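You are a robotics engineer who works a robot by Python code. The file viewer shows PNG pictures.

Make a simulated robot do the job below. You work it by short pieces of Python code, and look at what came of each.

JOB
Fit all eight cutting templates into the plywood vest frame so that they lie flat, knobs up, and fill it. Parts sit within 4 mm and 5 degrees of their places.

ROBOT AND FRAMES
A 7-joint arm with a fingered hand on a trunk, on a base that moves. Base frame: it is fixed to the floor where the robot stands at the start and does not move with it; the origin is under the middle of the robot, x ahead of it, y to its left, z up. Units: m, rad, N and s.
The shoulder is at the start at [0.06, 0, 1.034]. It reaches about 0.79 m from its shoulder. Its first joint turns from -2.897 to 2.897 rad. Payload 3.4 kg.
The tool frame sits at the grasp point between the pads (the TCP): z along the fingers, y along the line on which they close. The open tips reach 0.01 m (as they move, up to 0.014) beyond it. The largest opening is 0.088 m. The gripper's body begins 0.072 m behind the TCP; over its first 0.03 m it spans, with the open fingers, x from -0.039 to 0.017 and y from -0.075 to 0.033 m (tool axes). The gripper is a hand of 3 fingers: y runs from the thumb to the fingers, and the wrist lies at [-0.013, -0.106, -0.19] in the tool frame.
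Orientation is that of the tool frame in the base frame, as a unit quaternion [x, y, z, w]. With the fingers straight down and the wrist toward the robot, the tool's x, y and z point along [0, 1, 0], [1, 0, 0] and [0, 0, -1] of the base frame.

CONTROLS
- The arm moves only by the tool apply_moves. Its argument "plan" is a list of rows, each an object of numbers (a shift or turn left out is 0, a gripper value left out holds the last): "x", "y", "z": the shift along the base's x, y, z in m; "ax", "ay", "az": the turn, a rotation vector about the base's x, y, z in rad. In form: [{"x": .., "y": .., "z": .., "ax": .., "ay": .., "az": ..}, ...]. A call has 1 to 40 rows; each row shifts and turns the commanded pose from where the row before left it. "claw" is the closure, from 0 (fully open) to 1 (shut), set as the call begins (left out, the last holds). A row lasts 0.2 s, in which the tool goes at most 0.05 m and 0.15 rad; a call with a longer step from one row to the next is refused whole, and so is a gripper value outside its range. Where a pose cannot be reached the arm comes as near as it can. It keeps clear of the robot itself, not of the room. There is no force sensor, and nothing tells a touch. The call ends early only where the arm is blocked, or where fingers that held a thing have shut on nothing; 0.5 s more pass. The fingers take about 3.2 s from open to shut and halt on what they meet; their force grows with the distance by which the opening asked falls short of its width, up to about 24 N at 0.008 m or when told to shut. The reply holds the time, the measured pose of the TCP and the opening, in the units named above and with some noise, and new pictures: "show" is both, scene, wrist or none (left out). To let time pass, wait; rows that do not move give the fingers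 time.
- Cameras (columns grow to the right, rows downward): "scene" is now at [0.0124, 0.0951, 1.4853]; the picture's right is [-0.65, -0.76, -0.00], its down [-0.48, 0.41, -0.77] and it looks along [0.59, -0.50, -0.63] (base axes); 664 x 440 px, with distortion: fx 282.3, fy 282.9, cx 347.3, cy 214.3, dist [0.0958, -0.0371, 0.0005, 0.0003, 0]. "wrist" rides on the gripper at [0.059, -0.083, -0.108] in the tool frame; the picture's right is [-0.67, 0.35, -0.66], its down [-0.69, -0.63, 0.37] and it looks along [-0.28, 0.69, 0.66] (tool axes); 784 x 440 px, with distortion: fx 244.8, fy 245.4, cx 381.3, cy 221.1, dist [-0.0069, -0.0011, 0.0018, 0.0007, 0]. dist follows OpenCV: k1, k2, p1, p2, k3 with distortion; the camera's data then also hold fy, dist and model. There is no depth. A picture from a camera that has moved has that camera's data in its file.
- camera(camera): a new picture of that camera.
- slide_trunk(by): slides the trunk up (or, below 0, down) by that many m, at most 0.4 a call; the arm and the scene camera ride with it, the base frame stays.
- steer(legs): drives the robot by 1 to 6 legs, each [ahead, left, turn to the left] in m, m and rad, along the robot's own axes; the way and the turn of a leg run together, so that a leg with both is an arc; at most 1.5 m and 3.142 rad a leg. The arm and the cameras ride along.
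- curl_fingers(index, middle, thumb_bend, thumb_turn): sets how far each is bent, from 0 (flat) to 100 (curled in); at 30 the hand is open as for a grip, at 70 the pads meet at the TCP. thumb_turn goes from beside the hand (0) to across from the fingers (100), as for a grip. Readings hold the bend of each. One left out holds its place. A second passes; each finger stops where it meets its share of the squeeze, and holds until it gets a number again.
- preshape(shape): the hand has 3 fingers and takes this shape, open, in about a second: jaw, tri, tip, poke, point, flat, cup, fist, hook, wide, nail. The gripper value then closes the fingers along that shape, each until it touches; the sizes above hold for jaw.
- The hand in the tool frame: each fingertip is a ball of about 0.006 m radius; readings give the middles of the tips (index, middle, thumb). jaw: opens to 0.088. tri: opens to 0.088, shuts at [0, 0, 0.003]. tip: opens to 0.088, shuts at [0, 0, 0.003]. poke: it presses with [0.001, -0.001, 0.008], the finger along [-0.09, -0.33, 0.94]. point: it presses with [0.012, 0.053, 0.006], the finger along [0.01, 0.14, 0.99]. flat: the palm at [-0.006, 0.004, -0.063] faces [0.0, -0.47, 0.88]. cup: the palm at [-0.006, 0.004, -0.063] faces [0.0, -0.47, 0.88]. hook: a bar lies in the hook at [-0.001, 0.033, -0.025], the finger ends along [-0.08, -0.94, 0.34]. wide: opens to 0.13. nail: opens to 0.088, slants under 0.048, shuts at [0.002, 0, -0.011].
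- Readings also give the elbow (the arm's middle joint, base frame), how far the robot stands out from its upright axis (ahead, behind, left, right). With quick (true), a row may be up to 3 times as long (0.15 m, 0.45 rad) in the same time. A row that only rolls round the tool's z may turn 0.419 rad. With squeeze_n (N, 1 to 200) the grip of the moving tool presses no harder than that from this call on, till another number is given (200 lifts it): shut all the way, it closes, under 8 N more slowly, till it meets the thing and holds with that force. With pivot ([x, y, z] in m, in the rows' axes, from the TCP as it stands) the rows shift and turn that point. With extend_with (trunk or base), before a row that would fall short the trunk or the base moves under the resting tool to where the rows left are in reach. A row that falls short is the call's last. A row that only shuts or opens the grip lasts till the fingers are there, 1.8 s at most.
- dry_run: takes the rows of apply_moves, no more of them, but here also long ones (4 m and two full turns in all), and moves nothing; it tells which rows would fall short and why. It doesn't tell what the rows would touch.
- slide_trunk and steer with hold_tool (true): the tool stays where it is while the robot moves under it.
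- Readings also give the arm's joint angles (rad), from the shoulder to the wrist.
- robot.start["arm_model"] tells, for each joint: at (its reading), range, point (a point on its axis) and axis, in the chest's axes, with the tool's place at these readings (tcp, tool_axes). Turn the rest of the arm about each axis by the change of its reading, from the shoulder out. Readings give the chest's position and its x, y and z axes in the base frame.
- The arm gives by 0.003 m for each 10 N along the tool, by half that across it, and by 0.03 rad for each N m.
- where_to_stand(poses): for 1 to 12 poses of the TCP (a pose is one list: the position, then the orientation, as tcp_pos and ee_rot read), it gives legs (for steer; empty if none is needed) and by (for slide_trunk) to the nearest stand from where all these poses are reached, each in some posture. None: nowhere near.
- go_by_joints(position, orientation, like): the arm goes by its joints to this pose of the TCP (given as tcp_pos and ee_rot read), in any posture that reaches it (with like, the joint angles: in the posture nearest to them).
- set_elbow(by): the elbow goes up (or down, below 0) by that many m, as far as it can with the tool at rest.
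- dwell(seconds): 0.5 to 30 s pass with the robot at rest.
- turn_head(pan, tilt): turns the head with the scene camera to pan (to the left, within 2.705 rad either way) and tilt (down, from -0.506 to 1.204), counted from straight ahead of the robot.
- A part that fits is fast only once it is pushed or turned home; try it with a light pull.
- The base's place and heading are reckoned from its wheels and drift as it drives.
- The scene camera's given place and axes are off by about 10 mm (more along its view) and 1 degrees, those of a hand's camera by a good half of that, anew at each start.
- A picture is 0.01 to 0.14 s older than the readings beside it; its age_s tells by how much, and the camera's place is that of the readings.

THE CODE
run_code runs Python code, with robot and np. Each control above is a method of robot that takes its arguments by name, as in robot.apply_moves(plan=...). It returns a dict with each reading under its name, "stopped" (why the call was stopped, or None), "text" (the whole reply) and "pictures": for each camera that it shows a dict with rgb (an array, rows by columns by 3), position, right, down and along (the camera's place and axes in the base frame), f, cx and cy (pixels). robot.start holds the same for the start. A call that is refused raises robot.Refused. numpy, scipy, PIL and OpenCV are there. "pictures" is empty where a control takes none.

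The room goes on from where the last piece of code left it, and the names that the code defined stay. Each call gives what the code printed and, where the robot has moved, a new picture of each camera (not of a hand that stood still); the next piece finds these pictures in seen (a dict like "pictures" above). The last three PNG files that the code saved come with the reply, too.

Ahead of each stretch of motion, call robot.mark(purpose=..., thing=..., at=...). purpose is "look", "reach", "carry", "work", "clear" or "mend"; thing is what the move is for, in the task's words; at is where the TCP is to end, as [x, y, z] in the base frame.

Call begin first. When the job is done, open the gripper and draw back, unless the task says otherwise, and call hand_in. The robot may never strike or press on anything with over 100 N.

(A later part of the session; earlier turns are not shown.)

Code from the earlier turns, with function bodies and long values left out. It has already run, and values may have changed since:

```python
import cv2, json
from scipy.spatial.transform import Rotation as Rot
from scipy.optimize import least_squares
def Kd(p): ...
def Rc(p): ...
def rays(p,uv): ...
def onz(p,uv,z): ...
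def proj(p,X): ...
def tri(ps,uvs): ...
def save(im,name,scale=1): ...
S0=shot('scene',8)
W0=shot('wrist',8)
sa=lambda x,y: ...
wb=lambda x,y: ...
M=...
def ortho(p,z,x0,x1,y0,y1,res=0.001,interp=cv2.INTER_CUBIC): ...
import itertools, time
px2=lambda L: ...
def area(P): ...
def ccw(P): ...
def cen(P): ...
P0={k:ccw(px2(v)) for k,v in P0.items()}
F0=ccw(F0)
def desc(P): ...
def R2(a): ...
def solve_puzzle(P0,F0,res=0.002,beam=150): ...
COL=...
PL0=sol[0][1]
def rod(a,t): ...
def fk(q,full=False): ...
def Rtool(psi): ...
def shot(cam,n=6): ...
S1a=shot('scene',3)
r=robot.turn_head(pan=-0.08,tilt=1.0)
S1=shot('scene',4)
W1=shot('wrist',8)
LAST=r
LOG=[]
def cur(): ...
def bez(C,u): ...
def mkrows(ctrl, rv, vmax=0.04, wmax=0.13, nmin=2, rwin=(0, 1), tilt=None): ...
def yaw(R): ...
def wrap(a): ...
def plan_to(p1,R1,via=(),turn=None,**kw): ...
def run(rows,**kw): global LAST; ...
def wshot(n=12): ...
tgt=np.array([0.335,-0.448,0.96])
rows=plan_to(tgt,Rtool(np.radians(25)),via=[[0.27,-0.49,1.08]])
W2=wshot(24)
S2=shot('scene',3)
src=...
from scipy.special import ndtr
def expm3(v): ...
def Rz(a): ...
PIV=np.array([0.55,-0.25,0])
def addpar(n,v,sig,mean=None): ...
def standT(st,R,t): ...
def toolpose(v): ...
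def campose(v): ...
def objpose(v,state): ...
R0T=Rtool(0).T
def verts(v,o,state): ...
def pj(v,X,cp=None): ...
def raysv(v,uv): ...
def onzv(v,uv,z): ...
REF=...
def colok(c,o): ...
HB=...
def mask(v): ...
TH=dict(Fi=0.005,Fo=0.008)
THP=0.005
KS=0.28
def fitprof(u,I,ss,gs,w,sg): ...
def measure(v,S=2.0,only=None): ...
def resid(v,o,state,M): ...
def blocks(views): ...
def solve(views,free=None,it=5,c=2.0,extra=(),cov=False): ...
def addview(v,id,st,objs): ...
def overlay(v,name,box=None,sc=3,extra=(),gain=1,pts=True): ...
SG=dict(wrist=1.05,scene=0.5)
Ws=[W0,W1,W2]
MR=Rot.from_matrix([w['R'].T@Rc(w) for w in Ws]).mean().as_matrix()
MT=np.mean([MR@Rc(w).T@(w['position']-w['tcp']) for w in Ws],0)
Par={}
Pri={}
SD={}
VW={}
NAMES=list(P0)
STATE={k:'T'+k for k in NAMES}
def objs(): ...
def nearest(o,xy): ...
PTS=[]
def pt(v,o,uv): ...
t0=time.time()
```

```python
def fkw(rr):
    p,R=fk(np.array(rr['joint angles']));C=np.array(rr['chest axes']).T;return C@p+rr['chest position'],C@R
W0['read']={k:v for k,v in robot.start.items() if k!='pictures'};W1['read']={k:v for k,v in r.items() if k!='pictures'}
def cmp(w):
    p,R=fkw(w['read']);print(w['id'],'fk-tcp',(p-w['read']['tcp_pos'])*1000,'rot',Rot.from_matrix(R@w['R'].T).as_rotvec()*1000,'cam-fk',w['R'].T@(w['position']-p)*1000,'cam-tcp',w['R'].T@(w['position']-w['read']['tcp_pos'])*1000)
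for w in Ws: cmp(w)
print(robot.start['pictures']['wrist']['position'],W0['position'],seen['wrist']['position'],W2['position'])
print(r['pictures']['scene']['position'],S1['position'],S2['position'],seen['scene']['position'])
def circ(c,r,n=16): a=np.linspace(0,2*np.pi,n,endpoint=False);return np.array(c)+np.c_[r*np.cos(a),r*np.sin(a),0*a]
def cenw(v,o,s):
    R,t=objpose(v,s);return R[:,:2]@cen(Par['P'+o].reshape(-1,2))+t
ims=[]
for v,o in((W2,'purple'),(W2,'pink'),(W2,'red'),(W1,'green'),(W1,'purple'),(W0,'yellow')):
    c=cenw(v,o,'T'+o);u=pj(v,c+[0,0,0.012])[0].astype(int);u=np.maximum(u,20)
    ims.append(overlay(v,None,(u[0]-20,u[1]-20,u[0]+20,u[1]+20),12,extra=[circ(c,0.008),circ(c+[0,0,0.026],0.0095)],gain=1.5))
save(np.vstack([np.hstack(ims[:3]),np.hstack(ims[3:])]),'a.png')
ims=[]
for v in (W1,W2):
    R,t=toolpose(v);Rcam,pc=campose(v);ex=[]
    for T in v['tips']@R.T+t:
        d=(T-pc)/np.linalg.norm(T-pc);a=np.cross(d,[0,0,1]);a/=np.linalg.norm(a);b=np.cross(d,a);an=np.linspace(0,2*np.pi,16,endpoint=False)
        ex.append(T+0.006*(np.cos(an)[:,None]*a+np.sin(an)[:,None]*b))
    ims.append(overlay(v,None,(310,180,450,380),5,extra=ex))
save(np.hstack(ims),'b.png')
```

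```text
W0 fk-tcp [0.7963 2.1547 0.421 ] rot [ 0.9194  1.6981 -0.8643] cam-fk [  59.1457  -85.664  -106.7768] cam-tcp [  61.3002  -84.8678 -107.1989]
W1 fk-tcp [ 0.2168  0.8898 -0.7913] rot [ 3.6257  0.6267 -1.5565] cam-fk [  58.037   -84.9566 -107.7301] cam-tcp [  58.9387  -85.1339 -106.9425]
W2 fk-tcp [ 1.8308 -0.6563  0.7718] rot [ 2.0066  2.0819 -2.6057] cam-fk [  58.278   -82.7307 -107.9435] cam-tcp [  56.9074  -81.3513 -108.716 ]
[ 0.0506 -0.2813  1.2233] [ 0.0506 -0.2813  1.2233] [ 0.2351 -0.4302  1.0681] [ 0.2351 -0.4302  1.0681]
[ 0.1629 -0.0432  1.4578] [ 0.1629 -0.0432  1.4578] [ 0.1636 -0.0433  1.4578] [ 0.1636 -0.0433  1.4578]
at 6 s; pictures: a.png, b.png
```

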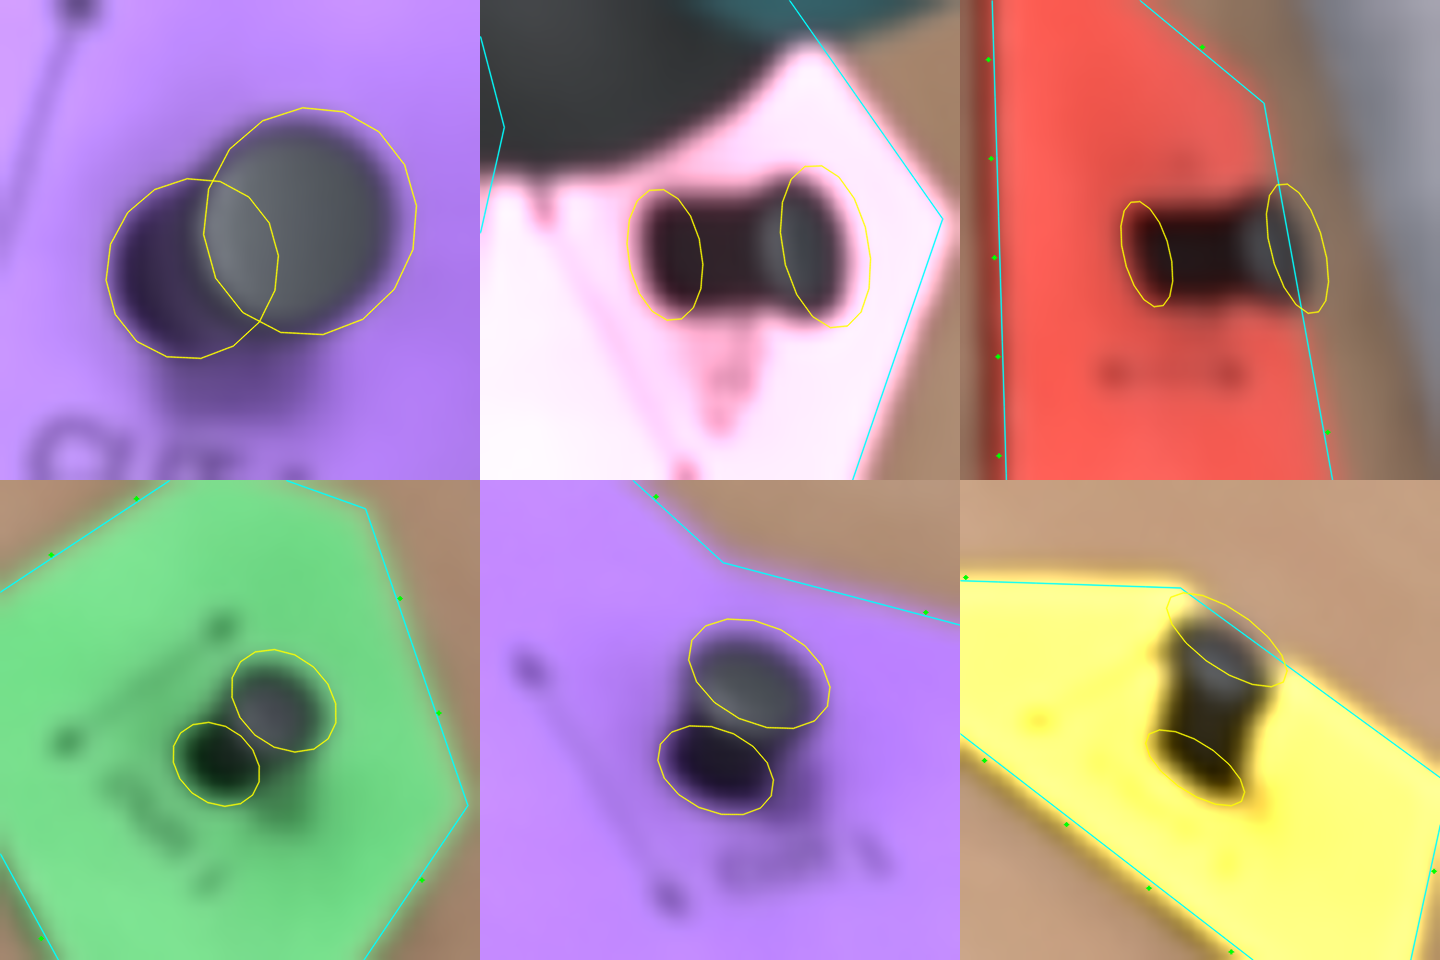

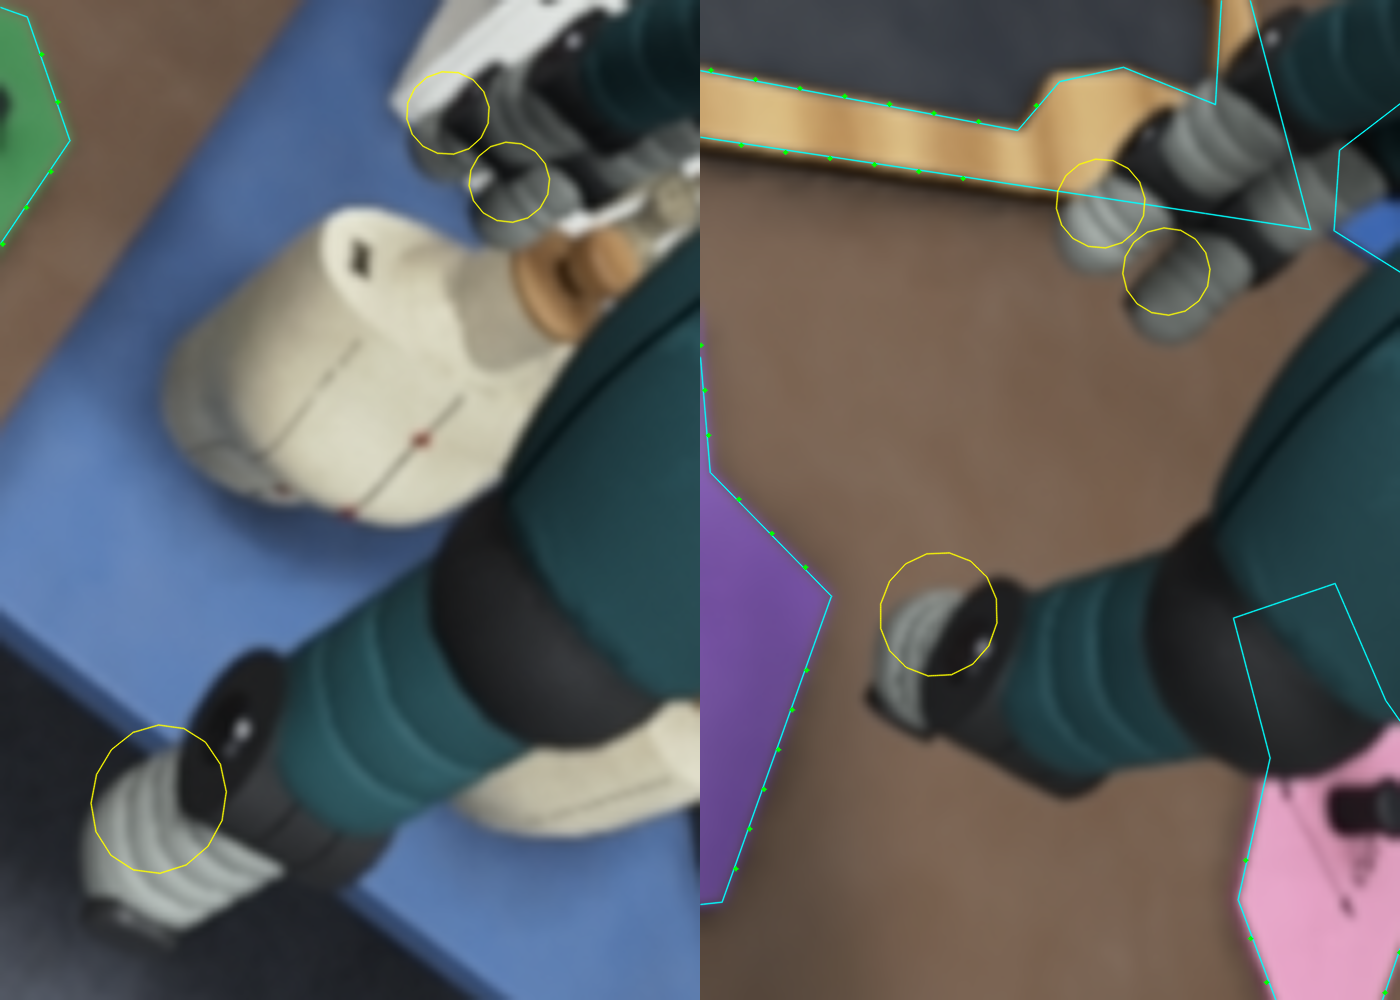

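```python
def tipres(v,i,uv,s):
    def f():
        R,t=toolpose(v);return (pj(v,R@v['tips'][i]+t)[0]-uv)/s
    return (f,['camwrist','inwrist'],False)
TIPS=[tipres(W2,0,(390.0,225.2),.7),tipres(W2,1,(403.4,239.8),.7),tipres(W2,2,(356.6,309.6),2),tipres(W1,0,(399.2,207.6),1),tipres(W1,1,(411.8,221.2),1),tipres(W1,2,(340,346.6),2.5)]
def setsrc(mode,sig):
    for w in VW.values():
        if w['cam']!='wrist': continue
        a=np.array(w['read']['tcp_pos']);b=w['position']-w['R']@MT
        w['tcp']={'tcp':a,'cam':b,'avg':(a+b)/2}[mode];Pri['n'+w['id']][1][:3]=sig
def pcost(): return sum((((Par[n]-Pri[n][0])/Pri[n][1])**2).sum() for n in Par if n[0] in 'nci')+sum((b[0]()**2).sum() for b in TIPS)
for mode in('tcp','cam','avg'):
    setsrc(mode,0.0007 if mode!='avg' else 0.0012);print(mode,solve(VW.values(),extra=TIPS),pcost(),Par['camwrist'],Par['camscene'],Par['zp'],Par['zf'],cenw(W2,'purple','Tpurple'),Par['st0'])
for k in NAMES+['Fi','Fo']: P=Par['P'+k].reshape(-1,2);print(k,round(area(P)*1e4,1),desc(P))
print(sum(area(Par['P'+k].reshape(-1,2)) for k in NAMES)*1e4)
```

```text
tcp (1005, 0.34, 0.002) 14.898146516215707 [-0.0014  0.0022  0.0025 -0.0026 -0.0067  0.0021] [ 0.0026  0.0151 -0.0152 -0.0005 -0.0074 -0.0125] [0.7874] [0.7948] [ 0.3468 -0.4478  0.7874] [ 0.0004 -0.0006  0.0014]
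cam (1005, 0.35, 0.002) 13.992929527267702 [-0.0021  0.0013  0.0008 -0.0055 -0.0036  0.0064] [ 0.0006  0.0142 -0.0155 -0.001  -0.0044 -0.0075] [0.7879] [0.7954] [ 0.3478 -0.4483  0.7879] [ 0.0024 -0.0013  0.0021]
avg (1005, 0.35, 0.002) 10.666138058607658 [-0.0018  0.0017  0.0016 -0.0044 -0.0052  0.0043] [ 0.0018  0.015  -0.0151 -0.0005 -0.0056 -0.01  ] [0.7881] [0.7956] [ 0.3469 -0.448   0.7881] [ 0.0015 -0.0011  0.0018]
yellow 64.4 <69> 107.8 <72> 90.4 <101> 48.9 <119> 85.1
white 101.0 <92> 95.5 <91> 100.7 <93> 99.8 <85> 106.4
orange 113.2 <134> 31.2 <129> 81.7 <85> 104.4 <127> 89.4 <65> 127.5
blue 89.8 <146> 46.8 <82> 88.9 <109> 99.2 <87> 59.1 <116> 86.9
red 80.5 <74> 107.0 <94> 66.5 <106> 88.8 <86> 101.8
pink 100.0 <91> 42.7 <223> 43.1 <126> 69.2 <70> 125.1 <89> 43.9 <198> 43.2 <102> 58.5
green 84.1 <107> 101.9 <62> 99.9 <130> 61.2 <113> 30.7 <129> 78.7
purple 104.7 <104> 48.9 <200> 40.8 <105> 61.3 <140> 47.3 <112> 69.6 <107> 44.0 <223> 41.9 <91> 56.8
Fi 751.0 <90> 186.1 <137> 33.0 <203> 39.1 <209> 49.6 <103> 59.2 <89> 42.5 <222> 45.1 <234> 40.5 <214> 45.2 <98> 57.0 <99> 43.4 <206> 47.6 <216> 31.4 <130> 187.2 <90> 277.4
Fo 1139.0 <90> 358.5 <90> 317.5 <90> 358.8 <90> 317.6
737.7874935982431
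at 6 s; pictures: none, as the robot has not moved
```

```python
rows=plan_to([0.347,-0.448,0.835],Rtool(np.radians(25)),via=[[0.347,-0.448,0.90]],vmax=0.03)
run(rows)
W3=wshot(24);addview(W3,'W3','A',objs());cmp(W3);setsrc('avg',0.0012)
def localize(v,free=(),Ss=(5,2)):
    for S in Ss:
        measure(v,S);o=solve([v],free=lambda n:n=='n'+v['id'] or n in free,c=1.5*S,it=4)
    return o
print(localize(W3),Par['nW3'])
for mode in('tcp','cam','avg'):
    setsrc(mode,0.0007 if mode!='avg' else 0.0012);print(mode,solve(VW.values(),extra=TIPS),pcost(),Par['camwrist'],Par['zp'],SD['zp'],Par['zf'],cenw(W2,'purple','Tpurple'),Par['bwrist'])
    print('knob-tcp',cenw(W2,'purple','Tpurple')-toolpose(W3)[1])
overlay(W3,'a.png',(0,0,600,440),2.5)
```

```text
{'stopped': None, 'clock': 8.1, 'tcp_pos': [0.3481, -0.4478, 0.8344], 'ee_rot': [0.54, 0.841, -0.003, -0.001], 'grip_width': 0.0478, 'bend': [48.0, 48.0, 49.0, 100.0], 'fingertips': [[0.005, 0.0297, 0.0029], [-0.0087, 0.0297, 0.003], [0.0002, -0.0307, 0.0031]], 'joint angles': [-1.45, -0.627, -2.131, 2.183, 0.201, 0.642, -1.792], 'elbow': [0.0766, -0.3587, 1.2352], "joints allow a turn about the tool's z of": [0.873, -2.793], 'robot x, y, heading': [0.0859, -0.1736, -0.435], 'chest position': [0.0837, -0.1744, 1.0329]}
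W3 fk-tcp [ 0.104  -1.7636  1.2818] rot [ 1.3789  2.1117 -4.1288] cam-fk [  59.4575  -82.9204 -108.2173] cam-tcp [  57.8099  -83.5677 -109.4943]
(146, 0.56, 0.007) [-0.0009 -0.0006  0.0016  0.0005  0.0011 -0.    ]
tcp (1151, 0.35, 0.003) 16.687447814904615 [-0.0012  0.0025  0.0023 -0.0002 -0.006   0.0012] [0.7853] [0.0014] [0.7926] [ 0.3481 -0.4476  0.7853] [0.2924 0.0787]
knob-tcp [ 0.0004  0.0007 -0.0499]
cam (1151, 0.35, 0.003) 14.14937276674003 [-0.002   0.0013  0.0008 -0.0052 -0.0041  0.0062] [0.7877] [0.0014] [0.7951] [ 0.3478 -0.448   0.7877] [0.2853 0.0818]
knob-tcp [-0.001   0.0011 -0.0487]
avg (1151, 0.36, 0.003) 10.304257124861667 [-0.0016  0.0018  0.0014 -0.0035 -0.0051  0.004 ] [0.7871] [0.0017] [0.7944] [ 0.3475 -0.4478  0.7871] [0.2865 0.0813]
knob-tcp [-0.0006  0.0009 -0.049 ]
at 8 s; pictures: scene, wrist, a.png
```

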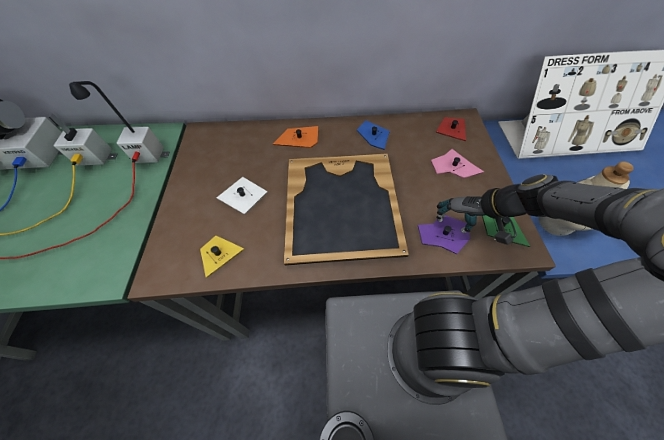

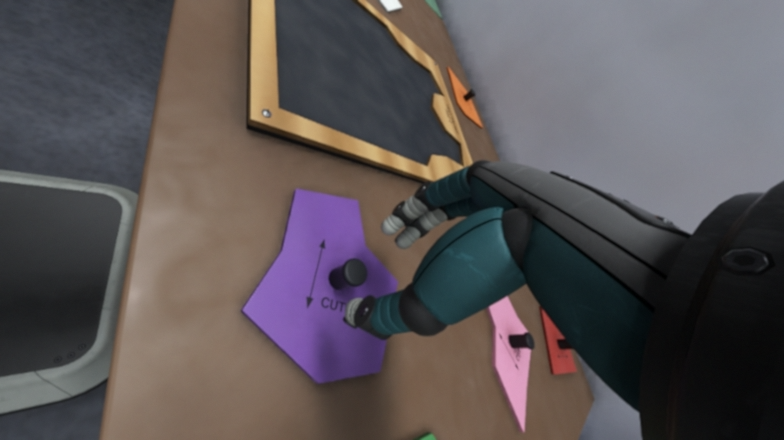

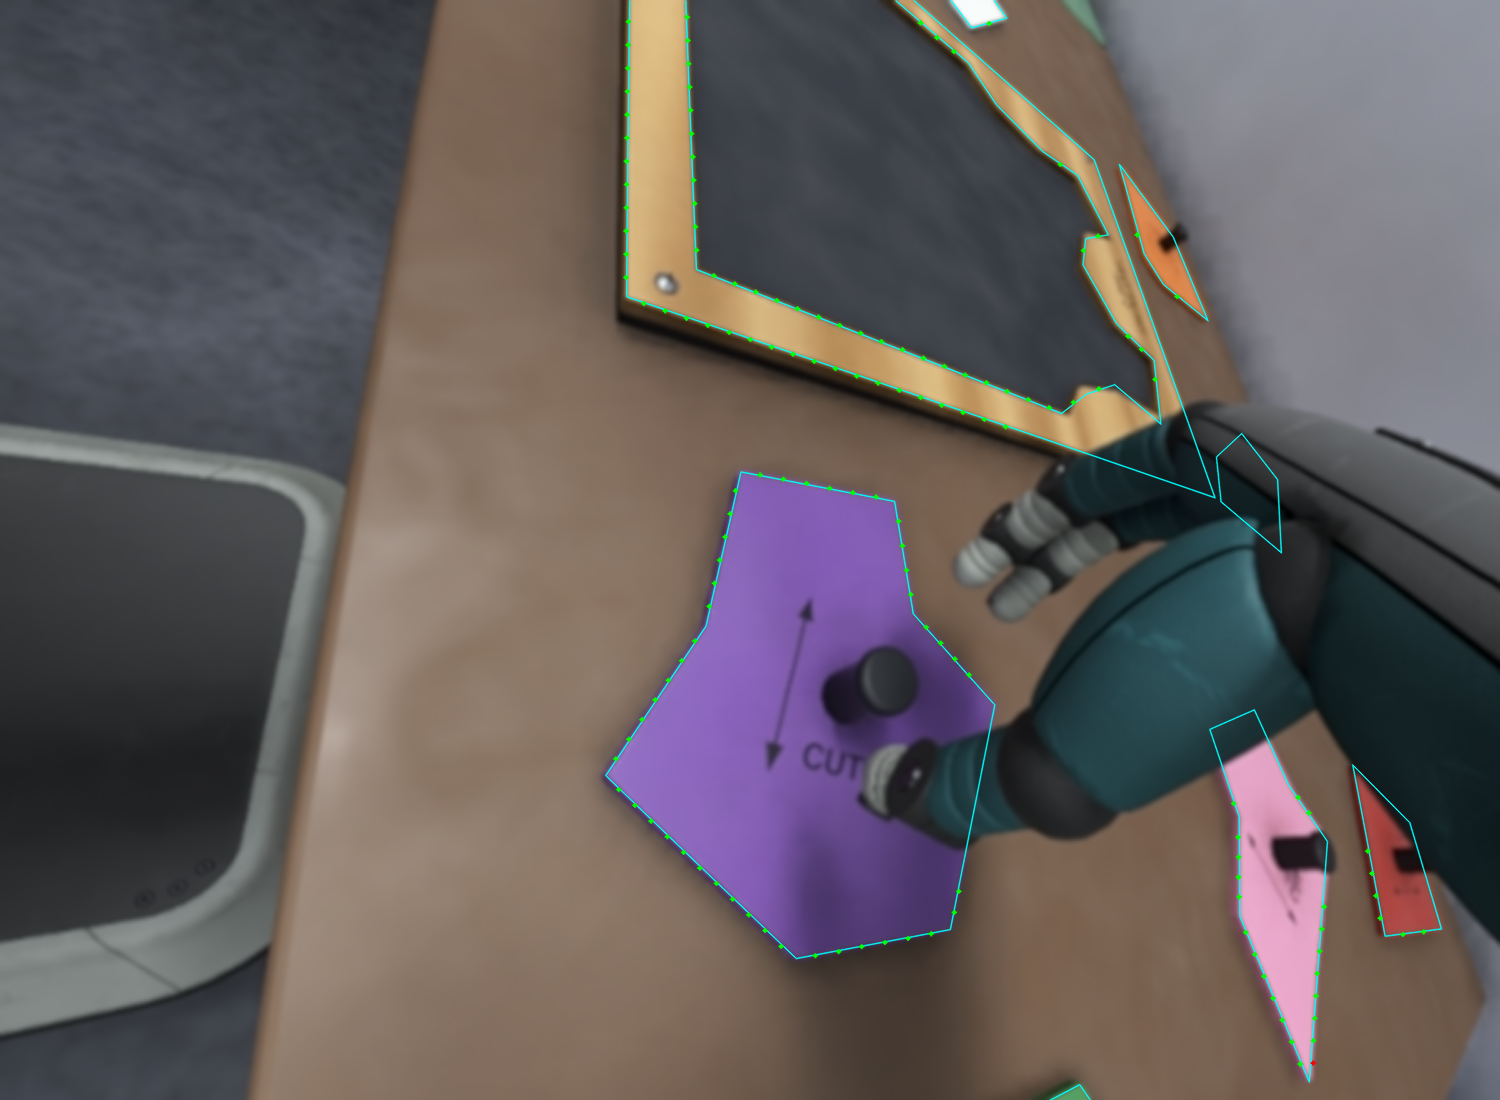

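```python
def vprof(v,o,s,i,t0=0.15,t1=0.85,zs=np.arange(3,-16,-1.)):
    X,R=verts(v,o,s);A,B=X[i],X[(i+1)%len(X)];P=A+np.linspace(t0,t1,60)[:,None]*(B-A);out=[]
    for z in zs:
        uv=pj(v,P+[0,0,z*1e-3]).astype(np.float32);out.append(cv2.remap(v['rgb'],uv[None,:,0],uv[None,:,1],cv2.INTER_CUBIC)[0].mean(0))
    return np.array(out).T.round().astype(int)
print(np.arange(3,-16,-1))
for v in(W3,W2):
  for (o,s),Mm in v['M'].items():
    for i in np.unique(Mm[:,0]).astype(int):
        m=Mm[Mm[:,0]==i]
        if m[:,8].max()>(1.5 if v is W3 or o=='Fi' else 9) and len(m)>1:
            m=m[m[:,8]>0.8*m[:,8].max()]
            print(v['id'],o,i,'px/mm',round(m[:,8].mean()/TH.get(o,THP)/1000,2));print(vprof(v,o,s,i,m[:,1].min(),m[:,1].max()))
c=cenw(W3,'purple','Tpurple')
a=overlay(W3,None,(320,245,380,305),12,extra=[circ(c,0.007),circ(c+[0,0,0.024],0.0085),circ(c+[0,0,0.020],0.0085)],gain=1.8)
b=overlay(W3,None,(240,95,300,155),12,gain=1.8)
save(np.hstack([a,b]),'a.png')
```

```text
[  3   2   1   0  -1  -2  -3  -4  -5  -6  -7  -8  -9 -10 -11 -12 -13 -14 -15]
W3 Fi 5 px/mm 0.59
[[194 191 176 149 114  81  60  53  53  56  58  59  59  59  58  58  59  59  59]
 [160 159 147 124  93  65  47  43  47  52  57  59  61  61  62  62  62  62  63]
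 [113 114 106  88  63  41  30  31  40  49  56  62  65  66  67  67  68  68  69]]
W3 Fi 13 px/mm 0.69
[[207 205 192 165 124  84  57  49  50  53  56  59  60  60  61  62  64  66  67]
 [171 170 160 136 101  66  44  39  43  50  56  60  63  64  65  66  68  70  71]
 [120 119 113  96  68  40  25  27  36  47  57  64  67  70  71  73  75  76  77]]
W3 Fo 0 px/mm 0.87
[[197 196 184 150 105  72  63  61  57  46  31  20  16  20  31  45  56  62  67]
 [160 160 151 122  80  52  45  45  43  35  25  16  14  17  27  39  47  52  56]
 [110 112 106  84  51  29  27  30  30  26  19  14  13  16  24  34  41  45  48]]
W3 Fo 3 px/mm 0.36
[[209 200 186 168 147 125 105  86  72  62  55  53  54  59  65  73  80  86  90]
 [178 171 158 142 123 103  85  68  56  47  42  41  43  48  54  61  68  73  77]
 [129 123 114 102  86  71  57  44  36  31  28  29  32  38  45  53  59  64  67]]
W3 red 3 px/mm 0.71
[[170 165 152 130 104  85  81  88  97 102 105 106 107 109 111 112 113 114 114]
 [ 70  70  65  54  39  32  39  55  70  79  83  85  86  88  89  90  91  92  93]
 [ 65  65  60  49  34  26  32  45  58  66  69  70  71  72  73  74  75  76  77]]
W3 pink 1 px/mm 0.83
[[232 231 218 190 157 133 122 114 110 109 109 111 114 117 120 122 122 123 123]
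 [169 167 157 132 102  83  78  78  80  84  87  90  92  95  97  99  99 100 100]
 [202 199 187 158 124 100  89  82  77  75  74  75  77  79  81  82  83  83  83]]
W3 pink 2 px/mm 0.81
[[235 232 217 184 146 122 112 106 102 100 102 104 107 111 113 115 116 117 117]
 [170 169 156 128  96  77  73  73  74  77  80  83  86  89  91  92  93  94  94]
 [204 201 186 154 117  93  82  76  70  68  67  69  71  73  74  75  76  77  77]]
W3 purple 0 px/mm 0.43
[[136 131 122 110  97  87  81  82  87  92  97 101 103 104 105 106 108 109 110]
 [102  99  92  82  71  63  60  62  68  75  81  84  87  88  89  90  90  91  93]
 [179 172 159 142 122 105  92  85  82  82  81  81  80  79  79  79  79  80  81]]
W3 purple 2 px/mm 0.47
[[135 130 121 108  94  83  79  80  84  89  93  96  98 100 102 104 106 108 110]
 [100  97  90  79  68  60  58  61  67  73  78  81  84  86  87  89  91  92  94]
 [178 171 157 139 119 101  89  83  80  79  78  78  77  77  78  79  80  81  83]]
W2 Fi 6 px/mm 0.42
[[182 174 161 145 126 106  88  75  66  61  58  56  54  53  52  51  52  52  52]
 [147 140 129 115  99  82  68  59  54  52  52  53  53  54  54  54  55  56  56]
 [ 98  94  87  77  65  53  45  41  41  44  48  51  54  57  58  60  61  62  62]]
W2 Fi 11 px/mm 0.43
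[[200 191 177 157 133 107  84  67  59  56  57  58  58  58  57  57  56  56  57]
 [168 161 148 131 109  87  67  54  49  50  53  56  58  59  60  60  60  60  60]
 [119 114 105  92  76  59  45  37  37  43  50  56  60  63  64  65  65  65  66]]
W2 Fi 13 px/mm 0.52
[[203 196 181 158 128  96  69  54  50  52  55  57  58  59  59  59  60  60  61]
 [168 162 150 130 103  76  54  43  42  47  53  57  60  61  62  63  63  64  65]
 [115 112 104  89  69  48  33  28  33  43  52  59  63  66  67  68  69  70  71]]
at 8 s; pictures: a.png
```

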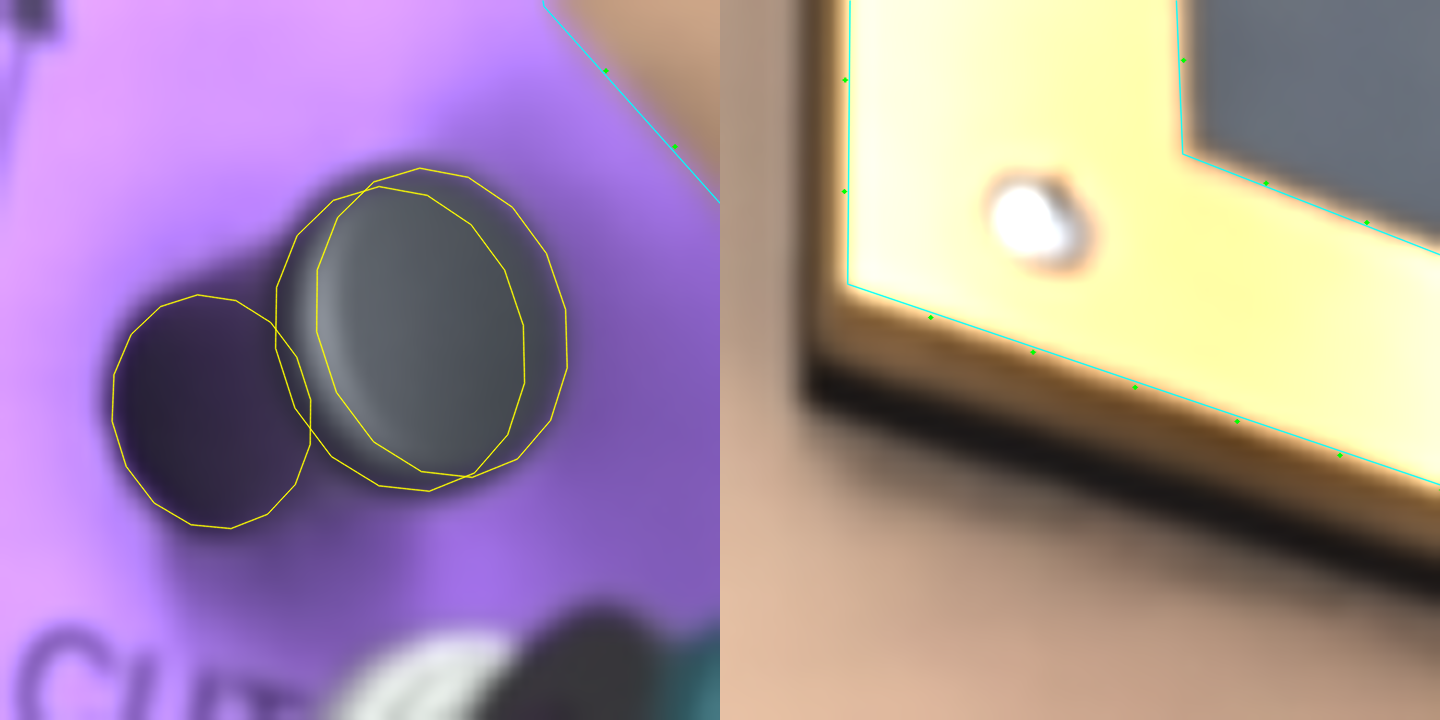

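```python
def eprof(v,o,s,i,t0,t1,u=np.arange(-5,5.01,0.25)):
    X,R=verts(v,o,s);A,B=X[i],X[(i+1)%len(X)];a,b=pj(v,[A+t0*(B-A),A+t1*(B-A)]);L=np.linalg.norm(b-a);e=(b-a)/L;n=np.array([e[1],-e[0]])
    N=np.cross(B-A,[0,0,1])*(-1 if o=='Fi' else 1)
    if (pj(v,A+t0*(B-A)+N*0.01)[0]-a)@n<0:n=-n
    yy,xx=np.mgrid[:440,:v['rgb'].shape[1]];d=np.stack([xx-a[0],yy-a[1]],-1);al=d@e;uu=d@n;m=(al>0)&(al<L)&(abs(uu)<5)
    return uu[m],v['rgb'][m].astype(float),al[m]/L-.5
def gfit(v,o,s,i,t0,t1):
    u,I,al=eprof(v,o,s,i,t0,t1)
    def f(x):
        a=ndtr((u-x[0]-x[3]*al)/x[1])[:,None];return (((x[4:7]*(1+x[10]*al[:,None]))**x[2]*(1-a)+x[7:10]**x[2]*a)**(1/x[2])-I).ravel()
    o_=least_squares(f,np.r_[0,1,1.5,0,I[u<-3].mean(0),I[u>3].mean(0),0]);print(v['id'],o,i,o_.x[:3].round(2),o_.x[4:10].round(),np.sqrt(np.mean(o_.fun**2)).round(2))
    return u-o_.x[0]-o_.x[3]*al,I
for v in (W3,W2,S1):
  for (o,s),Mm in v['M'].items():
    if o not in('Fi','purple','white','yellow'): continue
    for i in np.unique(Mm[:,0]).astype(int):
        m=Mm[Mm[:,0]==i]
        if m[:,8].max()==0 and len(m)>(3 if v is not S1 else 2):
            u,I=gfit(v,o,s,i,m[:5,1].min(),m[:5,1].max())
            if o=='Fi' and v is not W2: print(np.array([I[abs(u-c)<.25].mean(0) for c in np.arange(-4,4.1,.5)]).T.round())
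```

```text
W3 Fi 0 [-0.29  0.87  2.46] [203. 169. 119.  59.  61.  65.] 5.61
[[203. 204. 205. 202. 203. 198. 191. 176. 151. 126. 102.  78.  66.  61.  59.  58.  58.]
 [167. 169. 170. 167. 169. 166. 161. 149. 129. 109.  90.  71.  63.  60.  61.  61.  62.]
 [115. 116. 118. 116. 120. 120. 119. 112. 100.  87.  74.  63.  61.  62.  65.  67.  68.]]
W3 Fi 14 [-0.73  0.92  3.83] [211. 176. 121.  62.  64.  67.] 3.47
[[215. 213. 213. 211. 210. 207. 202. 193. 176. 155. 128. 103.  82.  68.  64.  61.  62.]
 [180. 177. 177. 174. 174. 171. 167. 160. 147. 131. 109.  89.  73.  64.  63.  63.  65.]
 [122. 121. 120. 119. 118. 119. 117. 115. 107.  98.  84.  72.  64.  61.  64.  66.  69.]]
W3 purple 3 [-0.19  1.11  2.38] [ 80.  58. 112.  55.  46.  42.] 2.09
W3 purple 5 [ 0.9   1.35 -1.29] [ 88.  63. 124.  96.  79.  64.] 2.86
W3 purple 6 [-0.53  1.24  3.41] [131.  93. 179. 115.  92.  79.] 1.74
W3 purple 7 [-0.32  1.21  3.13] [133.  94. 180. 112.  91.  80.] 1.91
W2 Fi 0 [-0.29  0.89  2.66] [203. 171. 122.  62.  64.  68.] 8.5
W2 Fi 14 [-0.34  0.82  2.94] [220. 191. 136.  62.  63.  66.] 3.02
W2 purple 3 [-0.81  1.    4.61] [116.  84. 157.  81.  66.  61.] 3.53
W2 purple 4 [-0.77  1.1   4.54] [100.  71. 140.  82.  66.  59.] 2.91
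W2 purple 7 [-0.62  1.18  4.  ] [141. 103. 189. 117.  97.  88.] 2.08
S1 Fi 14 [-0.31  0.12 19.64] [197. 166. 124.  56.  57.  60.] 7.77
[[191. 195. 198. 201. 200. 202. 203. 203. 183. 111.  57.  54.  56.  56.  56.  57.  57.]
 [156. 161. 164. 167. 167. 169. 172. 176. 162.  95.  48.  50.  56.  58.  59.  60.  60.]
 [111. 115. 118. 120. 121. 125. 130. 140. 134.  76.  39.  47.  58.  63.  65.  67.  66.]]
S1 yellow 1 [-0.13  0.3   2.53] [213. 189.  81. 109.  88.  68.] 7.0
S1 white 1 [-0.12  0.29  2.3 ] [221. 224. 225.  92.  75.  63.] 5.79
S1 white 2 [0.01 0.32 0.64] [218. 221. 222.  96.  79.  68.] 4.61
S1 purple 4 [0.12 1.05 0.87] [109.  76. 154. 101.  82.  70.] 1.34
at 8 s; pictures: none, as the robot has not moved
```

```python
src=src.replace("TH=dict(Fi=0.005,Fo=0.008);THP=0.005;KS=0.28","TH=dict(Fi=0.006,Fo=0.011);THP=0.004")
src=src.replace("def fitprof(u,I,ss,gs,w,sg):","def fitprof(u,I,ss,gs,w,sg,KS):\n    I0=I;I=255*(np.maximum(I,0)/255)**2.2")
src=src.replace("D=(b-c)*32.","D=(b-c)*4.").replace("(c2.max(1)>270)|(c2.min(1)<-5)","(c2.max(1)>300)|(c2.min(1)<-6)")
src=src.replace("i=np.argmin(E);return S[i,0],G[i,0],c1[i],c2[i],np.sqrt(max(E[i],0)/I.size)","i=np.argmin(E);gm=lambda c:255*(np.maximum(c,0)/255)**(1/2.2)\n    return S[i,0],G[i,0],gm(c1[i]),gm(c2[i]),np.sqrt(max(E[i],0)/I.size)/np.linalg.norm(I-c1[i],axis=1).max()*np.linalg.norm(I0-gm(c1[i]),axis=1).max()")
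src=src.replace(",w,sg)\n",",w,sg,0.07 if o[0]=='F' else 0.17)\n").replace("0.0115","0.0095").replace("0.028","0.024").replace("(0.035 if wr else 0.07)","(0.04 if wr else 0.09)")
open('ba.py','w').write(src);exec(src)
SG=dict(wrist=1.05,scene=0.5);Par['bwrist'][:]=0;Par['bscene'][:]=0
for _ in range(2):
    for v in VW.values(): measure(v,2)
    print(solve(VW.values(),extra=TIPS),Par['bwrist'],Par['bscene'],Par['zp'],Par['zf'])
def PP(k): return Par['P'+k].reshape(-1,2)
def shapes():
    for k in NAMES+['Fi','Fo']: print(k,round(area(PP(k))*1e4,1),desc(PP(k)))
    print(sum(area(PP(k)) for k in NAMES)*1e4)
shapes()
# layout: find edge pairs from the rough solution
for k,(th,t) in PL0.items(): addpar('L'+k,[*(R2(th)@cen(P0[k])+t),wrap(th)],np.r_[.05,.05,.5])
def LP(k): 
    if k=='Fi': return PP(k)[::-1]
    s=Par['L'+k];return PP(k)@R2(s[2]).T+s[:2]
def gapE(A,i,B,j):
    a,b=A[i],A[(i+1)%len(A)];c,d=B[j],B[(j+1)%len(B)];L=np.linalg.norm(b-a);e=(b-a)/L;n=np.array([e[1],-e[0]])
    sc,sd=(c-a)@e,(d-a)@e;lo,hi=max(0,sd),min(L,sc)
    g=lambda s:((d-a)@n)+(s-sd)/(sc-sd+1e-12)*((c-d)@n)
    return np.array([g(lo+0.2*(hi-lo)),g(lo+0.8*(hi-lo))]),hi-lo,e@(c-d)/np.linalg.norm(c-d)
PAIRS=[]
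for a,b in itertools.combinations(NAMES+['Fi'],2):
    A,B=LP(a),LP(b)
    for i in range(len(A)):
        for j in range(len(B)):
            g,ov,cs=gapE(A,i,B,j)
            if cs>0.965 and ov>0.018 and abs(g).max()<0.016: PAIRS.append((a,i,b,j))
addpar('gap',[0.001,0.001],0.003)
def layblocks(sig=0.0002):
    return [((lambda a=a,i=i,b=b,j=j:(gapE(LP(a),i,LP(b),j)[0]-Par['gap'][int(b=='Fi')])/sig),['gap','P'+a,'P'+b,'L'+a]+(['L'+b] if b!='Fi' else []),False) for a,i,b,j in PAIRS]
solve([],free=lambda n:n[0]=='L' or n=='gap',extra=layblocks())
print(Par['gap']*1000,len(PAIRS))
for a,i,b,j in PAIRS: g,ov,_=gapE(LP(a),i,LP(b),j);print(a,i,b,j,(g*1000).round(1),round(ov*1000))
def drawlay(name='a.png'):
    im=np.zeros((1290,1200,3),np.uint8);f=lambda P:np.round(np.c_[(-0.03-P[:,1]),(0.77-P[:,0])]*3000*16).astype(np.int32)
    for k in NAMES: cv2.fillPoly(im,[f(LP(k))],COL[k],cv2.LINE_AA,4)
    cv2.polylines(im,[f(LP('Fi'))],True,(0,255,255),1,cv2.LINE_AA,4);save(im,name)
drawlay()
```

```text
(1174, 0.36, 0.004) [-0.0329 -0.0021] [-0.125 -0.035] [0.7874] [0.7945]
(1165, 0.35, 0.003) [-0.0259  0.0027] [-0.1197 -0.0301] [0.7874] [0.7945]
yellow 64.4 <69> 107.8 <71> 90.6 <100> 48.9 <119> 84.7
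white 100.6 <92> 95.2 <91> 100.7 <93> 99.5 <85> 106.3
orange 111.5 <135> 31.0 <129> 81.5 <84> 105.6 <128> 87.0 <65> 126.9
blue 88.6 <145> 46.3 <83> 88.8 <108> 98.8 <88> 57.3 <116> 86.7
red 80.8 <74> 107.3 <94> 66.5 <107> 89.1 <86> 101.9
pink 100.4 <90> 42.6 <223> 43.6 <127> 68.7 <71> 124.9 <89> 42.0 <195> 45.3 <105> 57.6
green 84.9 <107> 102.6 <62> 100.4 <130> 61.6 <113> 30.6 <129> 79.1
purple 104.4 <104> 49.0 <200> 40.6 <105> 61.3 <139> 47.3 <112> 69.5 <106> 44.0 <223> 41.8 <91> 56.5
Fi 756.5 <90> 184.9 <139> 34.9 <199> 39.2 <213> 49.2 <101> 60.6 <89> 42.8 <222> 44.8 <234> 44.1 <220> 42.2 <93> 59.0 <101> 44.9 <203> 46.0 <216> 31.8 <130> 188.0 <90> 278.6
Fo 1144.5 <90> 359.0 <90> 318.4 <90> 359.7 <90> 318.5
735.6480734373021
[1.4496 0.5564] 32
yellow 2 white 2 [1.2 1.1] 49
yellow 1 blue 1 [1.7 2.3] 89
yellow 3 red 2 [2.4 1.7] 85
yellow 0 Fi 14 [0.7 0.6] 108
white 3 orange 2 [1.1 1.1] 106
white 2 blue 0 [2.1 1.1] 46
white 0 pink 3 [0.7 2. ] 47
white 1 green 1 [1.6 0.7] 100
white 0 purple 3 [1.6 1.2] 46
orange 3 blue 4 [1.9 1.7] 87
orange 1 pink 3 [2.6 0.8] 76
orange 0 Fi 12 [-0.2  1.3] 31
orange 4 Fi 13 [0.5 0.3] 126
blue 2 Fi 14 [0.9 0.7] 99
blue 3 Fi 13 [0.5 1.4] 57
red 3 green 0 [0.4 1. ] 102
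red 0 Fi 0 [0.8 1. ] 107
red 1 Fi 14 [ 0.9 -1.7] 66
pink 2 purple 4 [1.9 1.3] 68
pink 0 Fi 8 [0.4 0.3] 42
pink 1 Fi 7 [0.8 0.3] 44
pink 4 Fi 11 [ 3.2 -1.7] 38
pink 5 Fi 10 [-1.   1.5] 45
pink 6 Fi 9 [0.3 1. ] 58
green 2 purple 2 [1.3 1.4] 61
green 3 Fi 1 [-0.  -0.3] 30
green 4 Fi 0 [0.9 0.8] 78
purple 0 Fi 3 [1.7 0. ] 45
purple 1 Fi 2 [0.9 1. ] 41
purple 5 Fi 6 [0.6 0.8] 43
purple 6 Fi 5 [1.2 0.4] 42
purple 7 Fi 4 [0.1 0.2] 57
at 8 s; pictures: a.png
```

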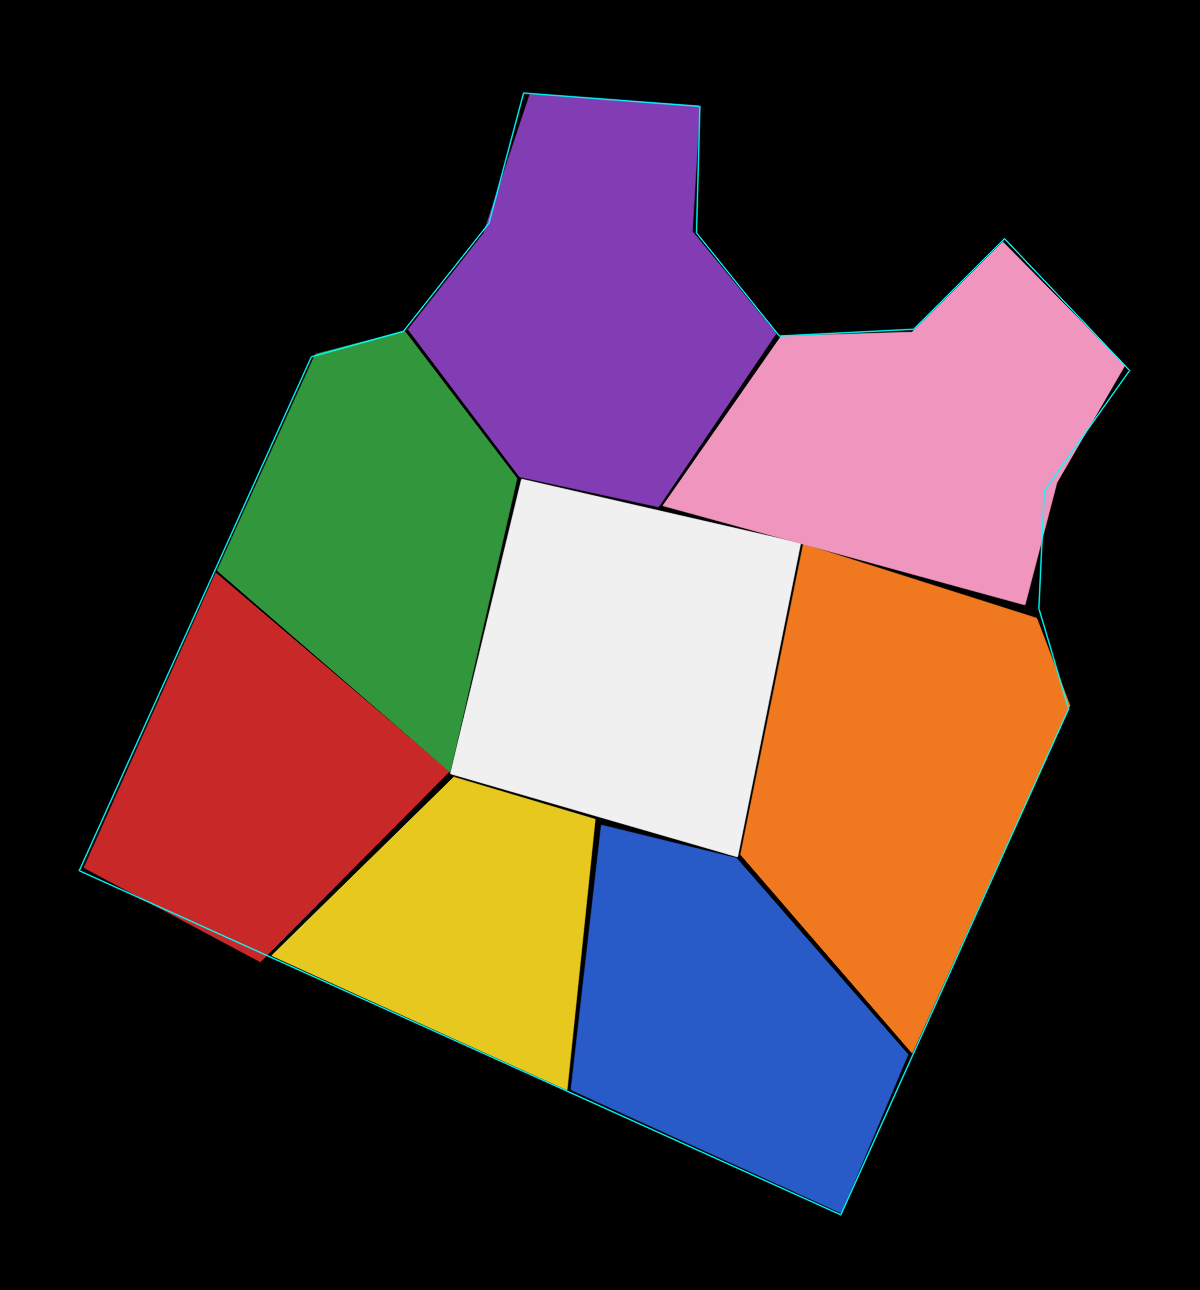

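```python
def symres():
    P=PP('Fi');O=PP('Fo');s=Par['ax'];Q=(P-s[:2])@R2(s[2]);U=(O-s[:2])@R2(s[2])
    return np.r_[(Q-Q[::-1]*[1,-1])[:8].ravel()/0.0003,(Q[0,1]-Q[1,1])/0.0003,(np.abs(U)-np.abs(U).mean(0)).ravel()/0.0001]
print(PP('Fi')[[0,14]])
addpar('ax',[*PP('Fo').mean(0),-0.43],np.r_[.01,.01,.1])
def EX(): return TIPS+layblocks(0.00025)+[(symres,['ax','PFi','PFo'],False)]
for _ in range(2):
    print(solve(VW.values(),extra=EX(),it=3),Par['gap']*1000,Par['ax'])
    for v in VW.values(): measure(v,2)
print(solve(VW.values(),extra=EX(),it=3),Par['gap']*1000,Par['ax']);shapes()
def graspdelta(v,o):
    R,t=toolpose(v);return cenw(v,o,STATE[o])+[0,0,0.017]-R@np.array([-0.0015,0.0005,0])-t
d=graspdelta(W3,'purple');print(d)
robot.mark(purpose='reach',thing='purple template',at=(cur()[0]+d).tolist())
run(mkrows([[0,0,0],[d[0],d[1],d[2]*0.4],d],[0,0,0],vmax=0.018,nmin=3))
W4=wshot(16);addview(W4,'W4','A',objs());setsrc('avg',0.0012);cmp(W4);print(localize(W4),Par['nW4'],graspdelta(W4,'purple'))
```

```text
[[ 0.3652 -0.3101]
 [ 0.4799 -0.0563]]
(1165, 0.37, 0.004) [1.5641 0.6954] [ 0.5682 -0.2491 -0.4242]
(1160, 0.38, 0.004) [1.5357 0.6603] [ 0.5683 -0.249  -0.4243]
(1166, 0.37, 0.004) [1.5804 0.6722] [ 0.5684 -0.249  -0.4242]
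yellow 64.2 <69> 107.7 <72> 90.1 <100> 49.5 <119> 84.1
white 100.2 <92> 95.2 <90> 100.6 <93> 99.2 <85> 105.9
orange 111.0 <129> 32.8 <132> 77.3 <86> 104.5 <127> 86.2 <66> 128.8
blue 89.1 <148> 49.0 <80> 90.1 <108> 97.8 <90> 57.4 <114> 85.1
red 79.3 <73> 107.7 <90> 68.2 <111> 83.4 <86> 102.5
pink 100.2 <91> 41.7 <222> 44.6 <127> 68.3 <71> 126.3 <86> 39.5 <199> 48.3 <104> 56.9
green 84.9 <107> 102.3 <62> 100.4 <130> 61.6 <113> 30.7 <129> 78.9
purple 104.4 <104> 49.0 <200> 40.6 <105> 61.3 <139> 47.3 <112> 69.4 <107> 44.1 <223> 41.7 <91> 56.6
Fi 756.7 <90> 189.0 <129> 32.0 <218> 41.5 <199> 49.0 <104> 58.0 <91> 42.1 <222> 44.6 <234> 44.7 <222> 42.1 <91> 57.9 <104> 49.1 <200> 41.5 <217> 31.8 <129> 189.0 <90> 278.5
Fo 1143.9 <90> 359.3 <90> 318.4 <90> 359.3 <90> 318.4
733.2273198284867
[-0.0019  0.0021 -0.0316]
{'stopped': None, 'clock': 9.5, 'tcp_pos': [0.3462, -0.4481, 0.8043], 'ee_rot': [0.54, 0.841, -0.003, 0.0], 'grip_width': 0.0478, 'bend': [48.0, 48.0, 49.0, 100.0], 'fingertips': [[0.005, 0.0297, 0.0029], [-0.0087, 0.0297, 0.003], [0.0002, -0.0307, 0.0031]], 'joint angles': [-1.504, -0.721, -2.206, 2.183, 0.141, 0.562, -1.805], 'elbow': [0.0729, -0.376, 1.2144], "joints allow a turn about the tool's z of": [0.873, -2.793], 'robot x, y, heading': [0.0859, -0.1736, -0.435], 'chest position': [0.0837, -0.1744, 1.0329]}
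W4 fk-tcp [0.3512 0.3503 0.1315] rot [1.5253 0.6476 0.9905] cam-fk [  59.4176  -83.7578 -108.5577] cam-tcp [  59.5896  -83.2935 -108.6926]
(123, 0.58, 0.0) [ 0.0003  0.0004  0.0002  0.0013 -0.0023  0.0014] [-0.0006  0.0007 -0.0005]
at 10 s; pictures: scene, wrist
```

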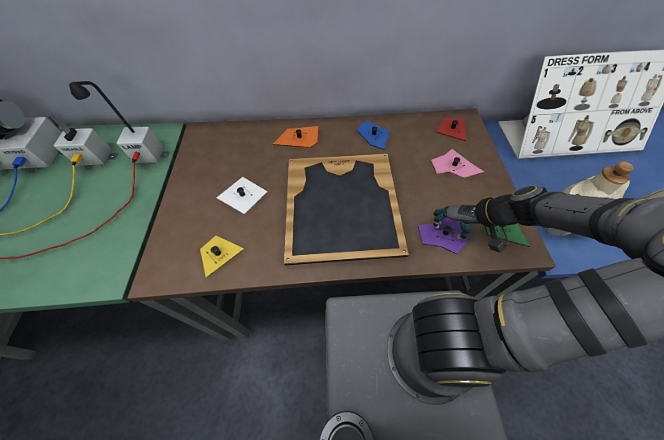

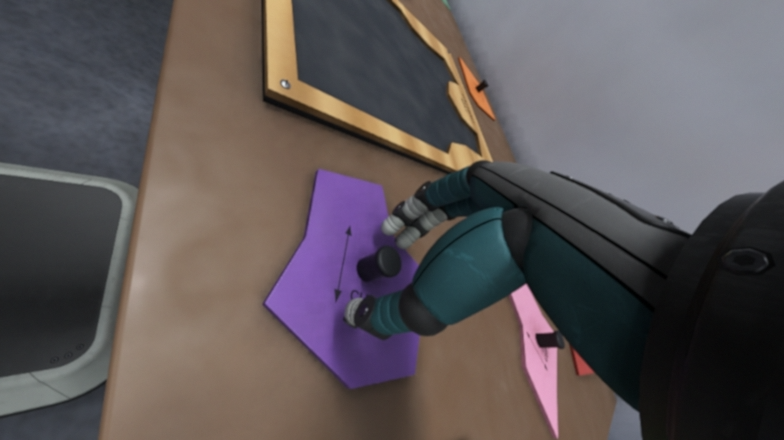

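```python
run([dict(x=0)],claw=1.0,squeeze_n=10)
W5=wshot(16)
def handinit(v,o,name):
    Ro,to=objpose(v,STATE[o]);R,t=toolpose(v);R=R@R0T;Q=R.T@Ro
    addpar(name,[*(R.T@(to-t)),0,0,np.arctan2(Q[1,0],Q[0,0])],np.r_[.005,.005,.005,.1,.1,.2]);STATE[o]=name;v['objs']=objs();v.pop('M',None)
addview(W5,'W5','A',objs());setsrc('avg',0.0012);cmp(W5);handinit(W5,'purple','H5');print(Par['H5'])
print(localize(W5,['H5'],(6,3,2)),Par['nW5'],Par['H5'],SD['H5'])
overlay(W5,'a.png',(230,130,500,410),4)
```

```text
{'stopped': None, 'clock': 11.8, 'tcp_pos': [0.3457, -0.4478, 0.8045], 'ee_rot': [0.54, 0.841, -0.002, 0.0], 'grip_width': 0.0089, 'bend': [70.0, 67.0, 64.0, 100.0], 'fingertips': [[0.006, 0.0063, 0.0027], [-0.0099, 0.0098, 0.0031], [0.002, -0.0115, 0.0024]], 'joint angles': [-1.501, -0.721, -2.204, 2.185, 0.143, 0.562, -1.806], 'elbow': [0.0718, -0.3764, 1.2167], "joints allow a turn about the tool's z of": [0.873, -2.793], 'robot x, y, heading': [0.0859, -0.1736, -0.435], 'chest position': [0.0837, -0.1744, 1.0329]}
W5 fk-tcp [0.8182 0.607  0.192 ] rot [ 1.5707  3.6175 -0.594 ] cam-fk [  59.4655  -84.9127 -107.8161] cam-tcp [  59.6756  -83.9162 -108.0104]
[ 0.0016 -0.0003 -0.0172  0.      0.     -0.4183]
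(127, 0.48, 0.0) [ 0.0006  0.0007  0.0005 -0.0005  0.0018  0.0003] [-0.0037 -0.0017 -0.0162  0.0107  0.0202 -0.4135] [0.     0.     0.0001 0.0012 0.0015 0.001 ]
at 12 s; pictures: scene, wrist, a.png
```

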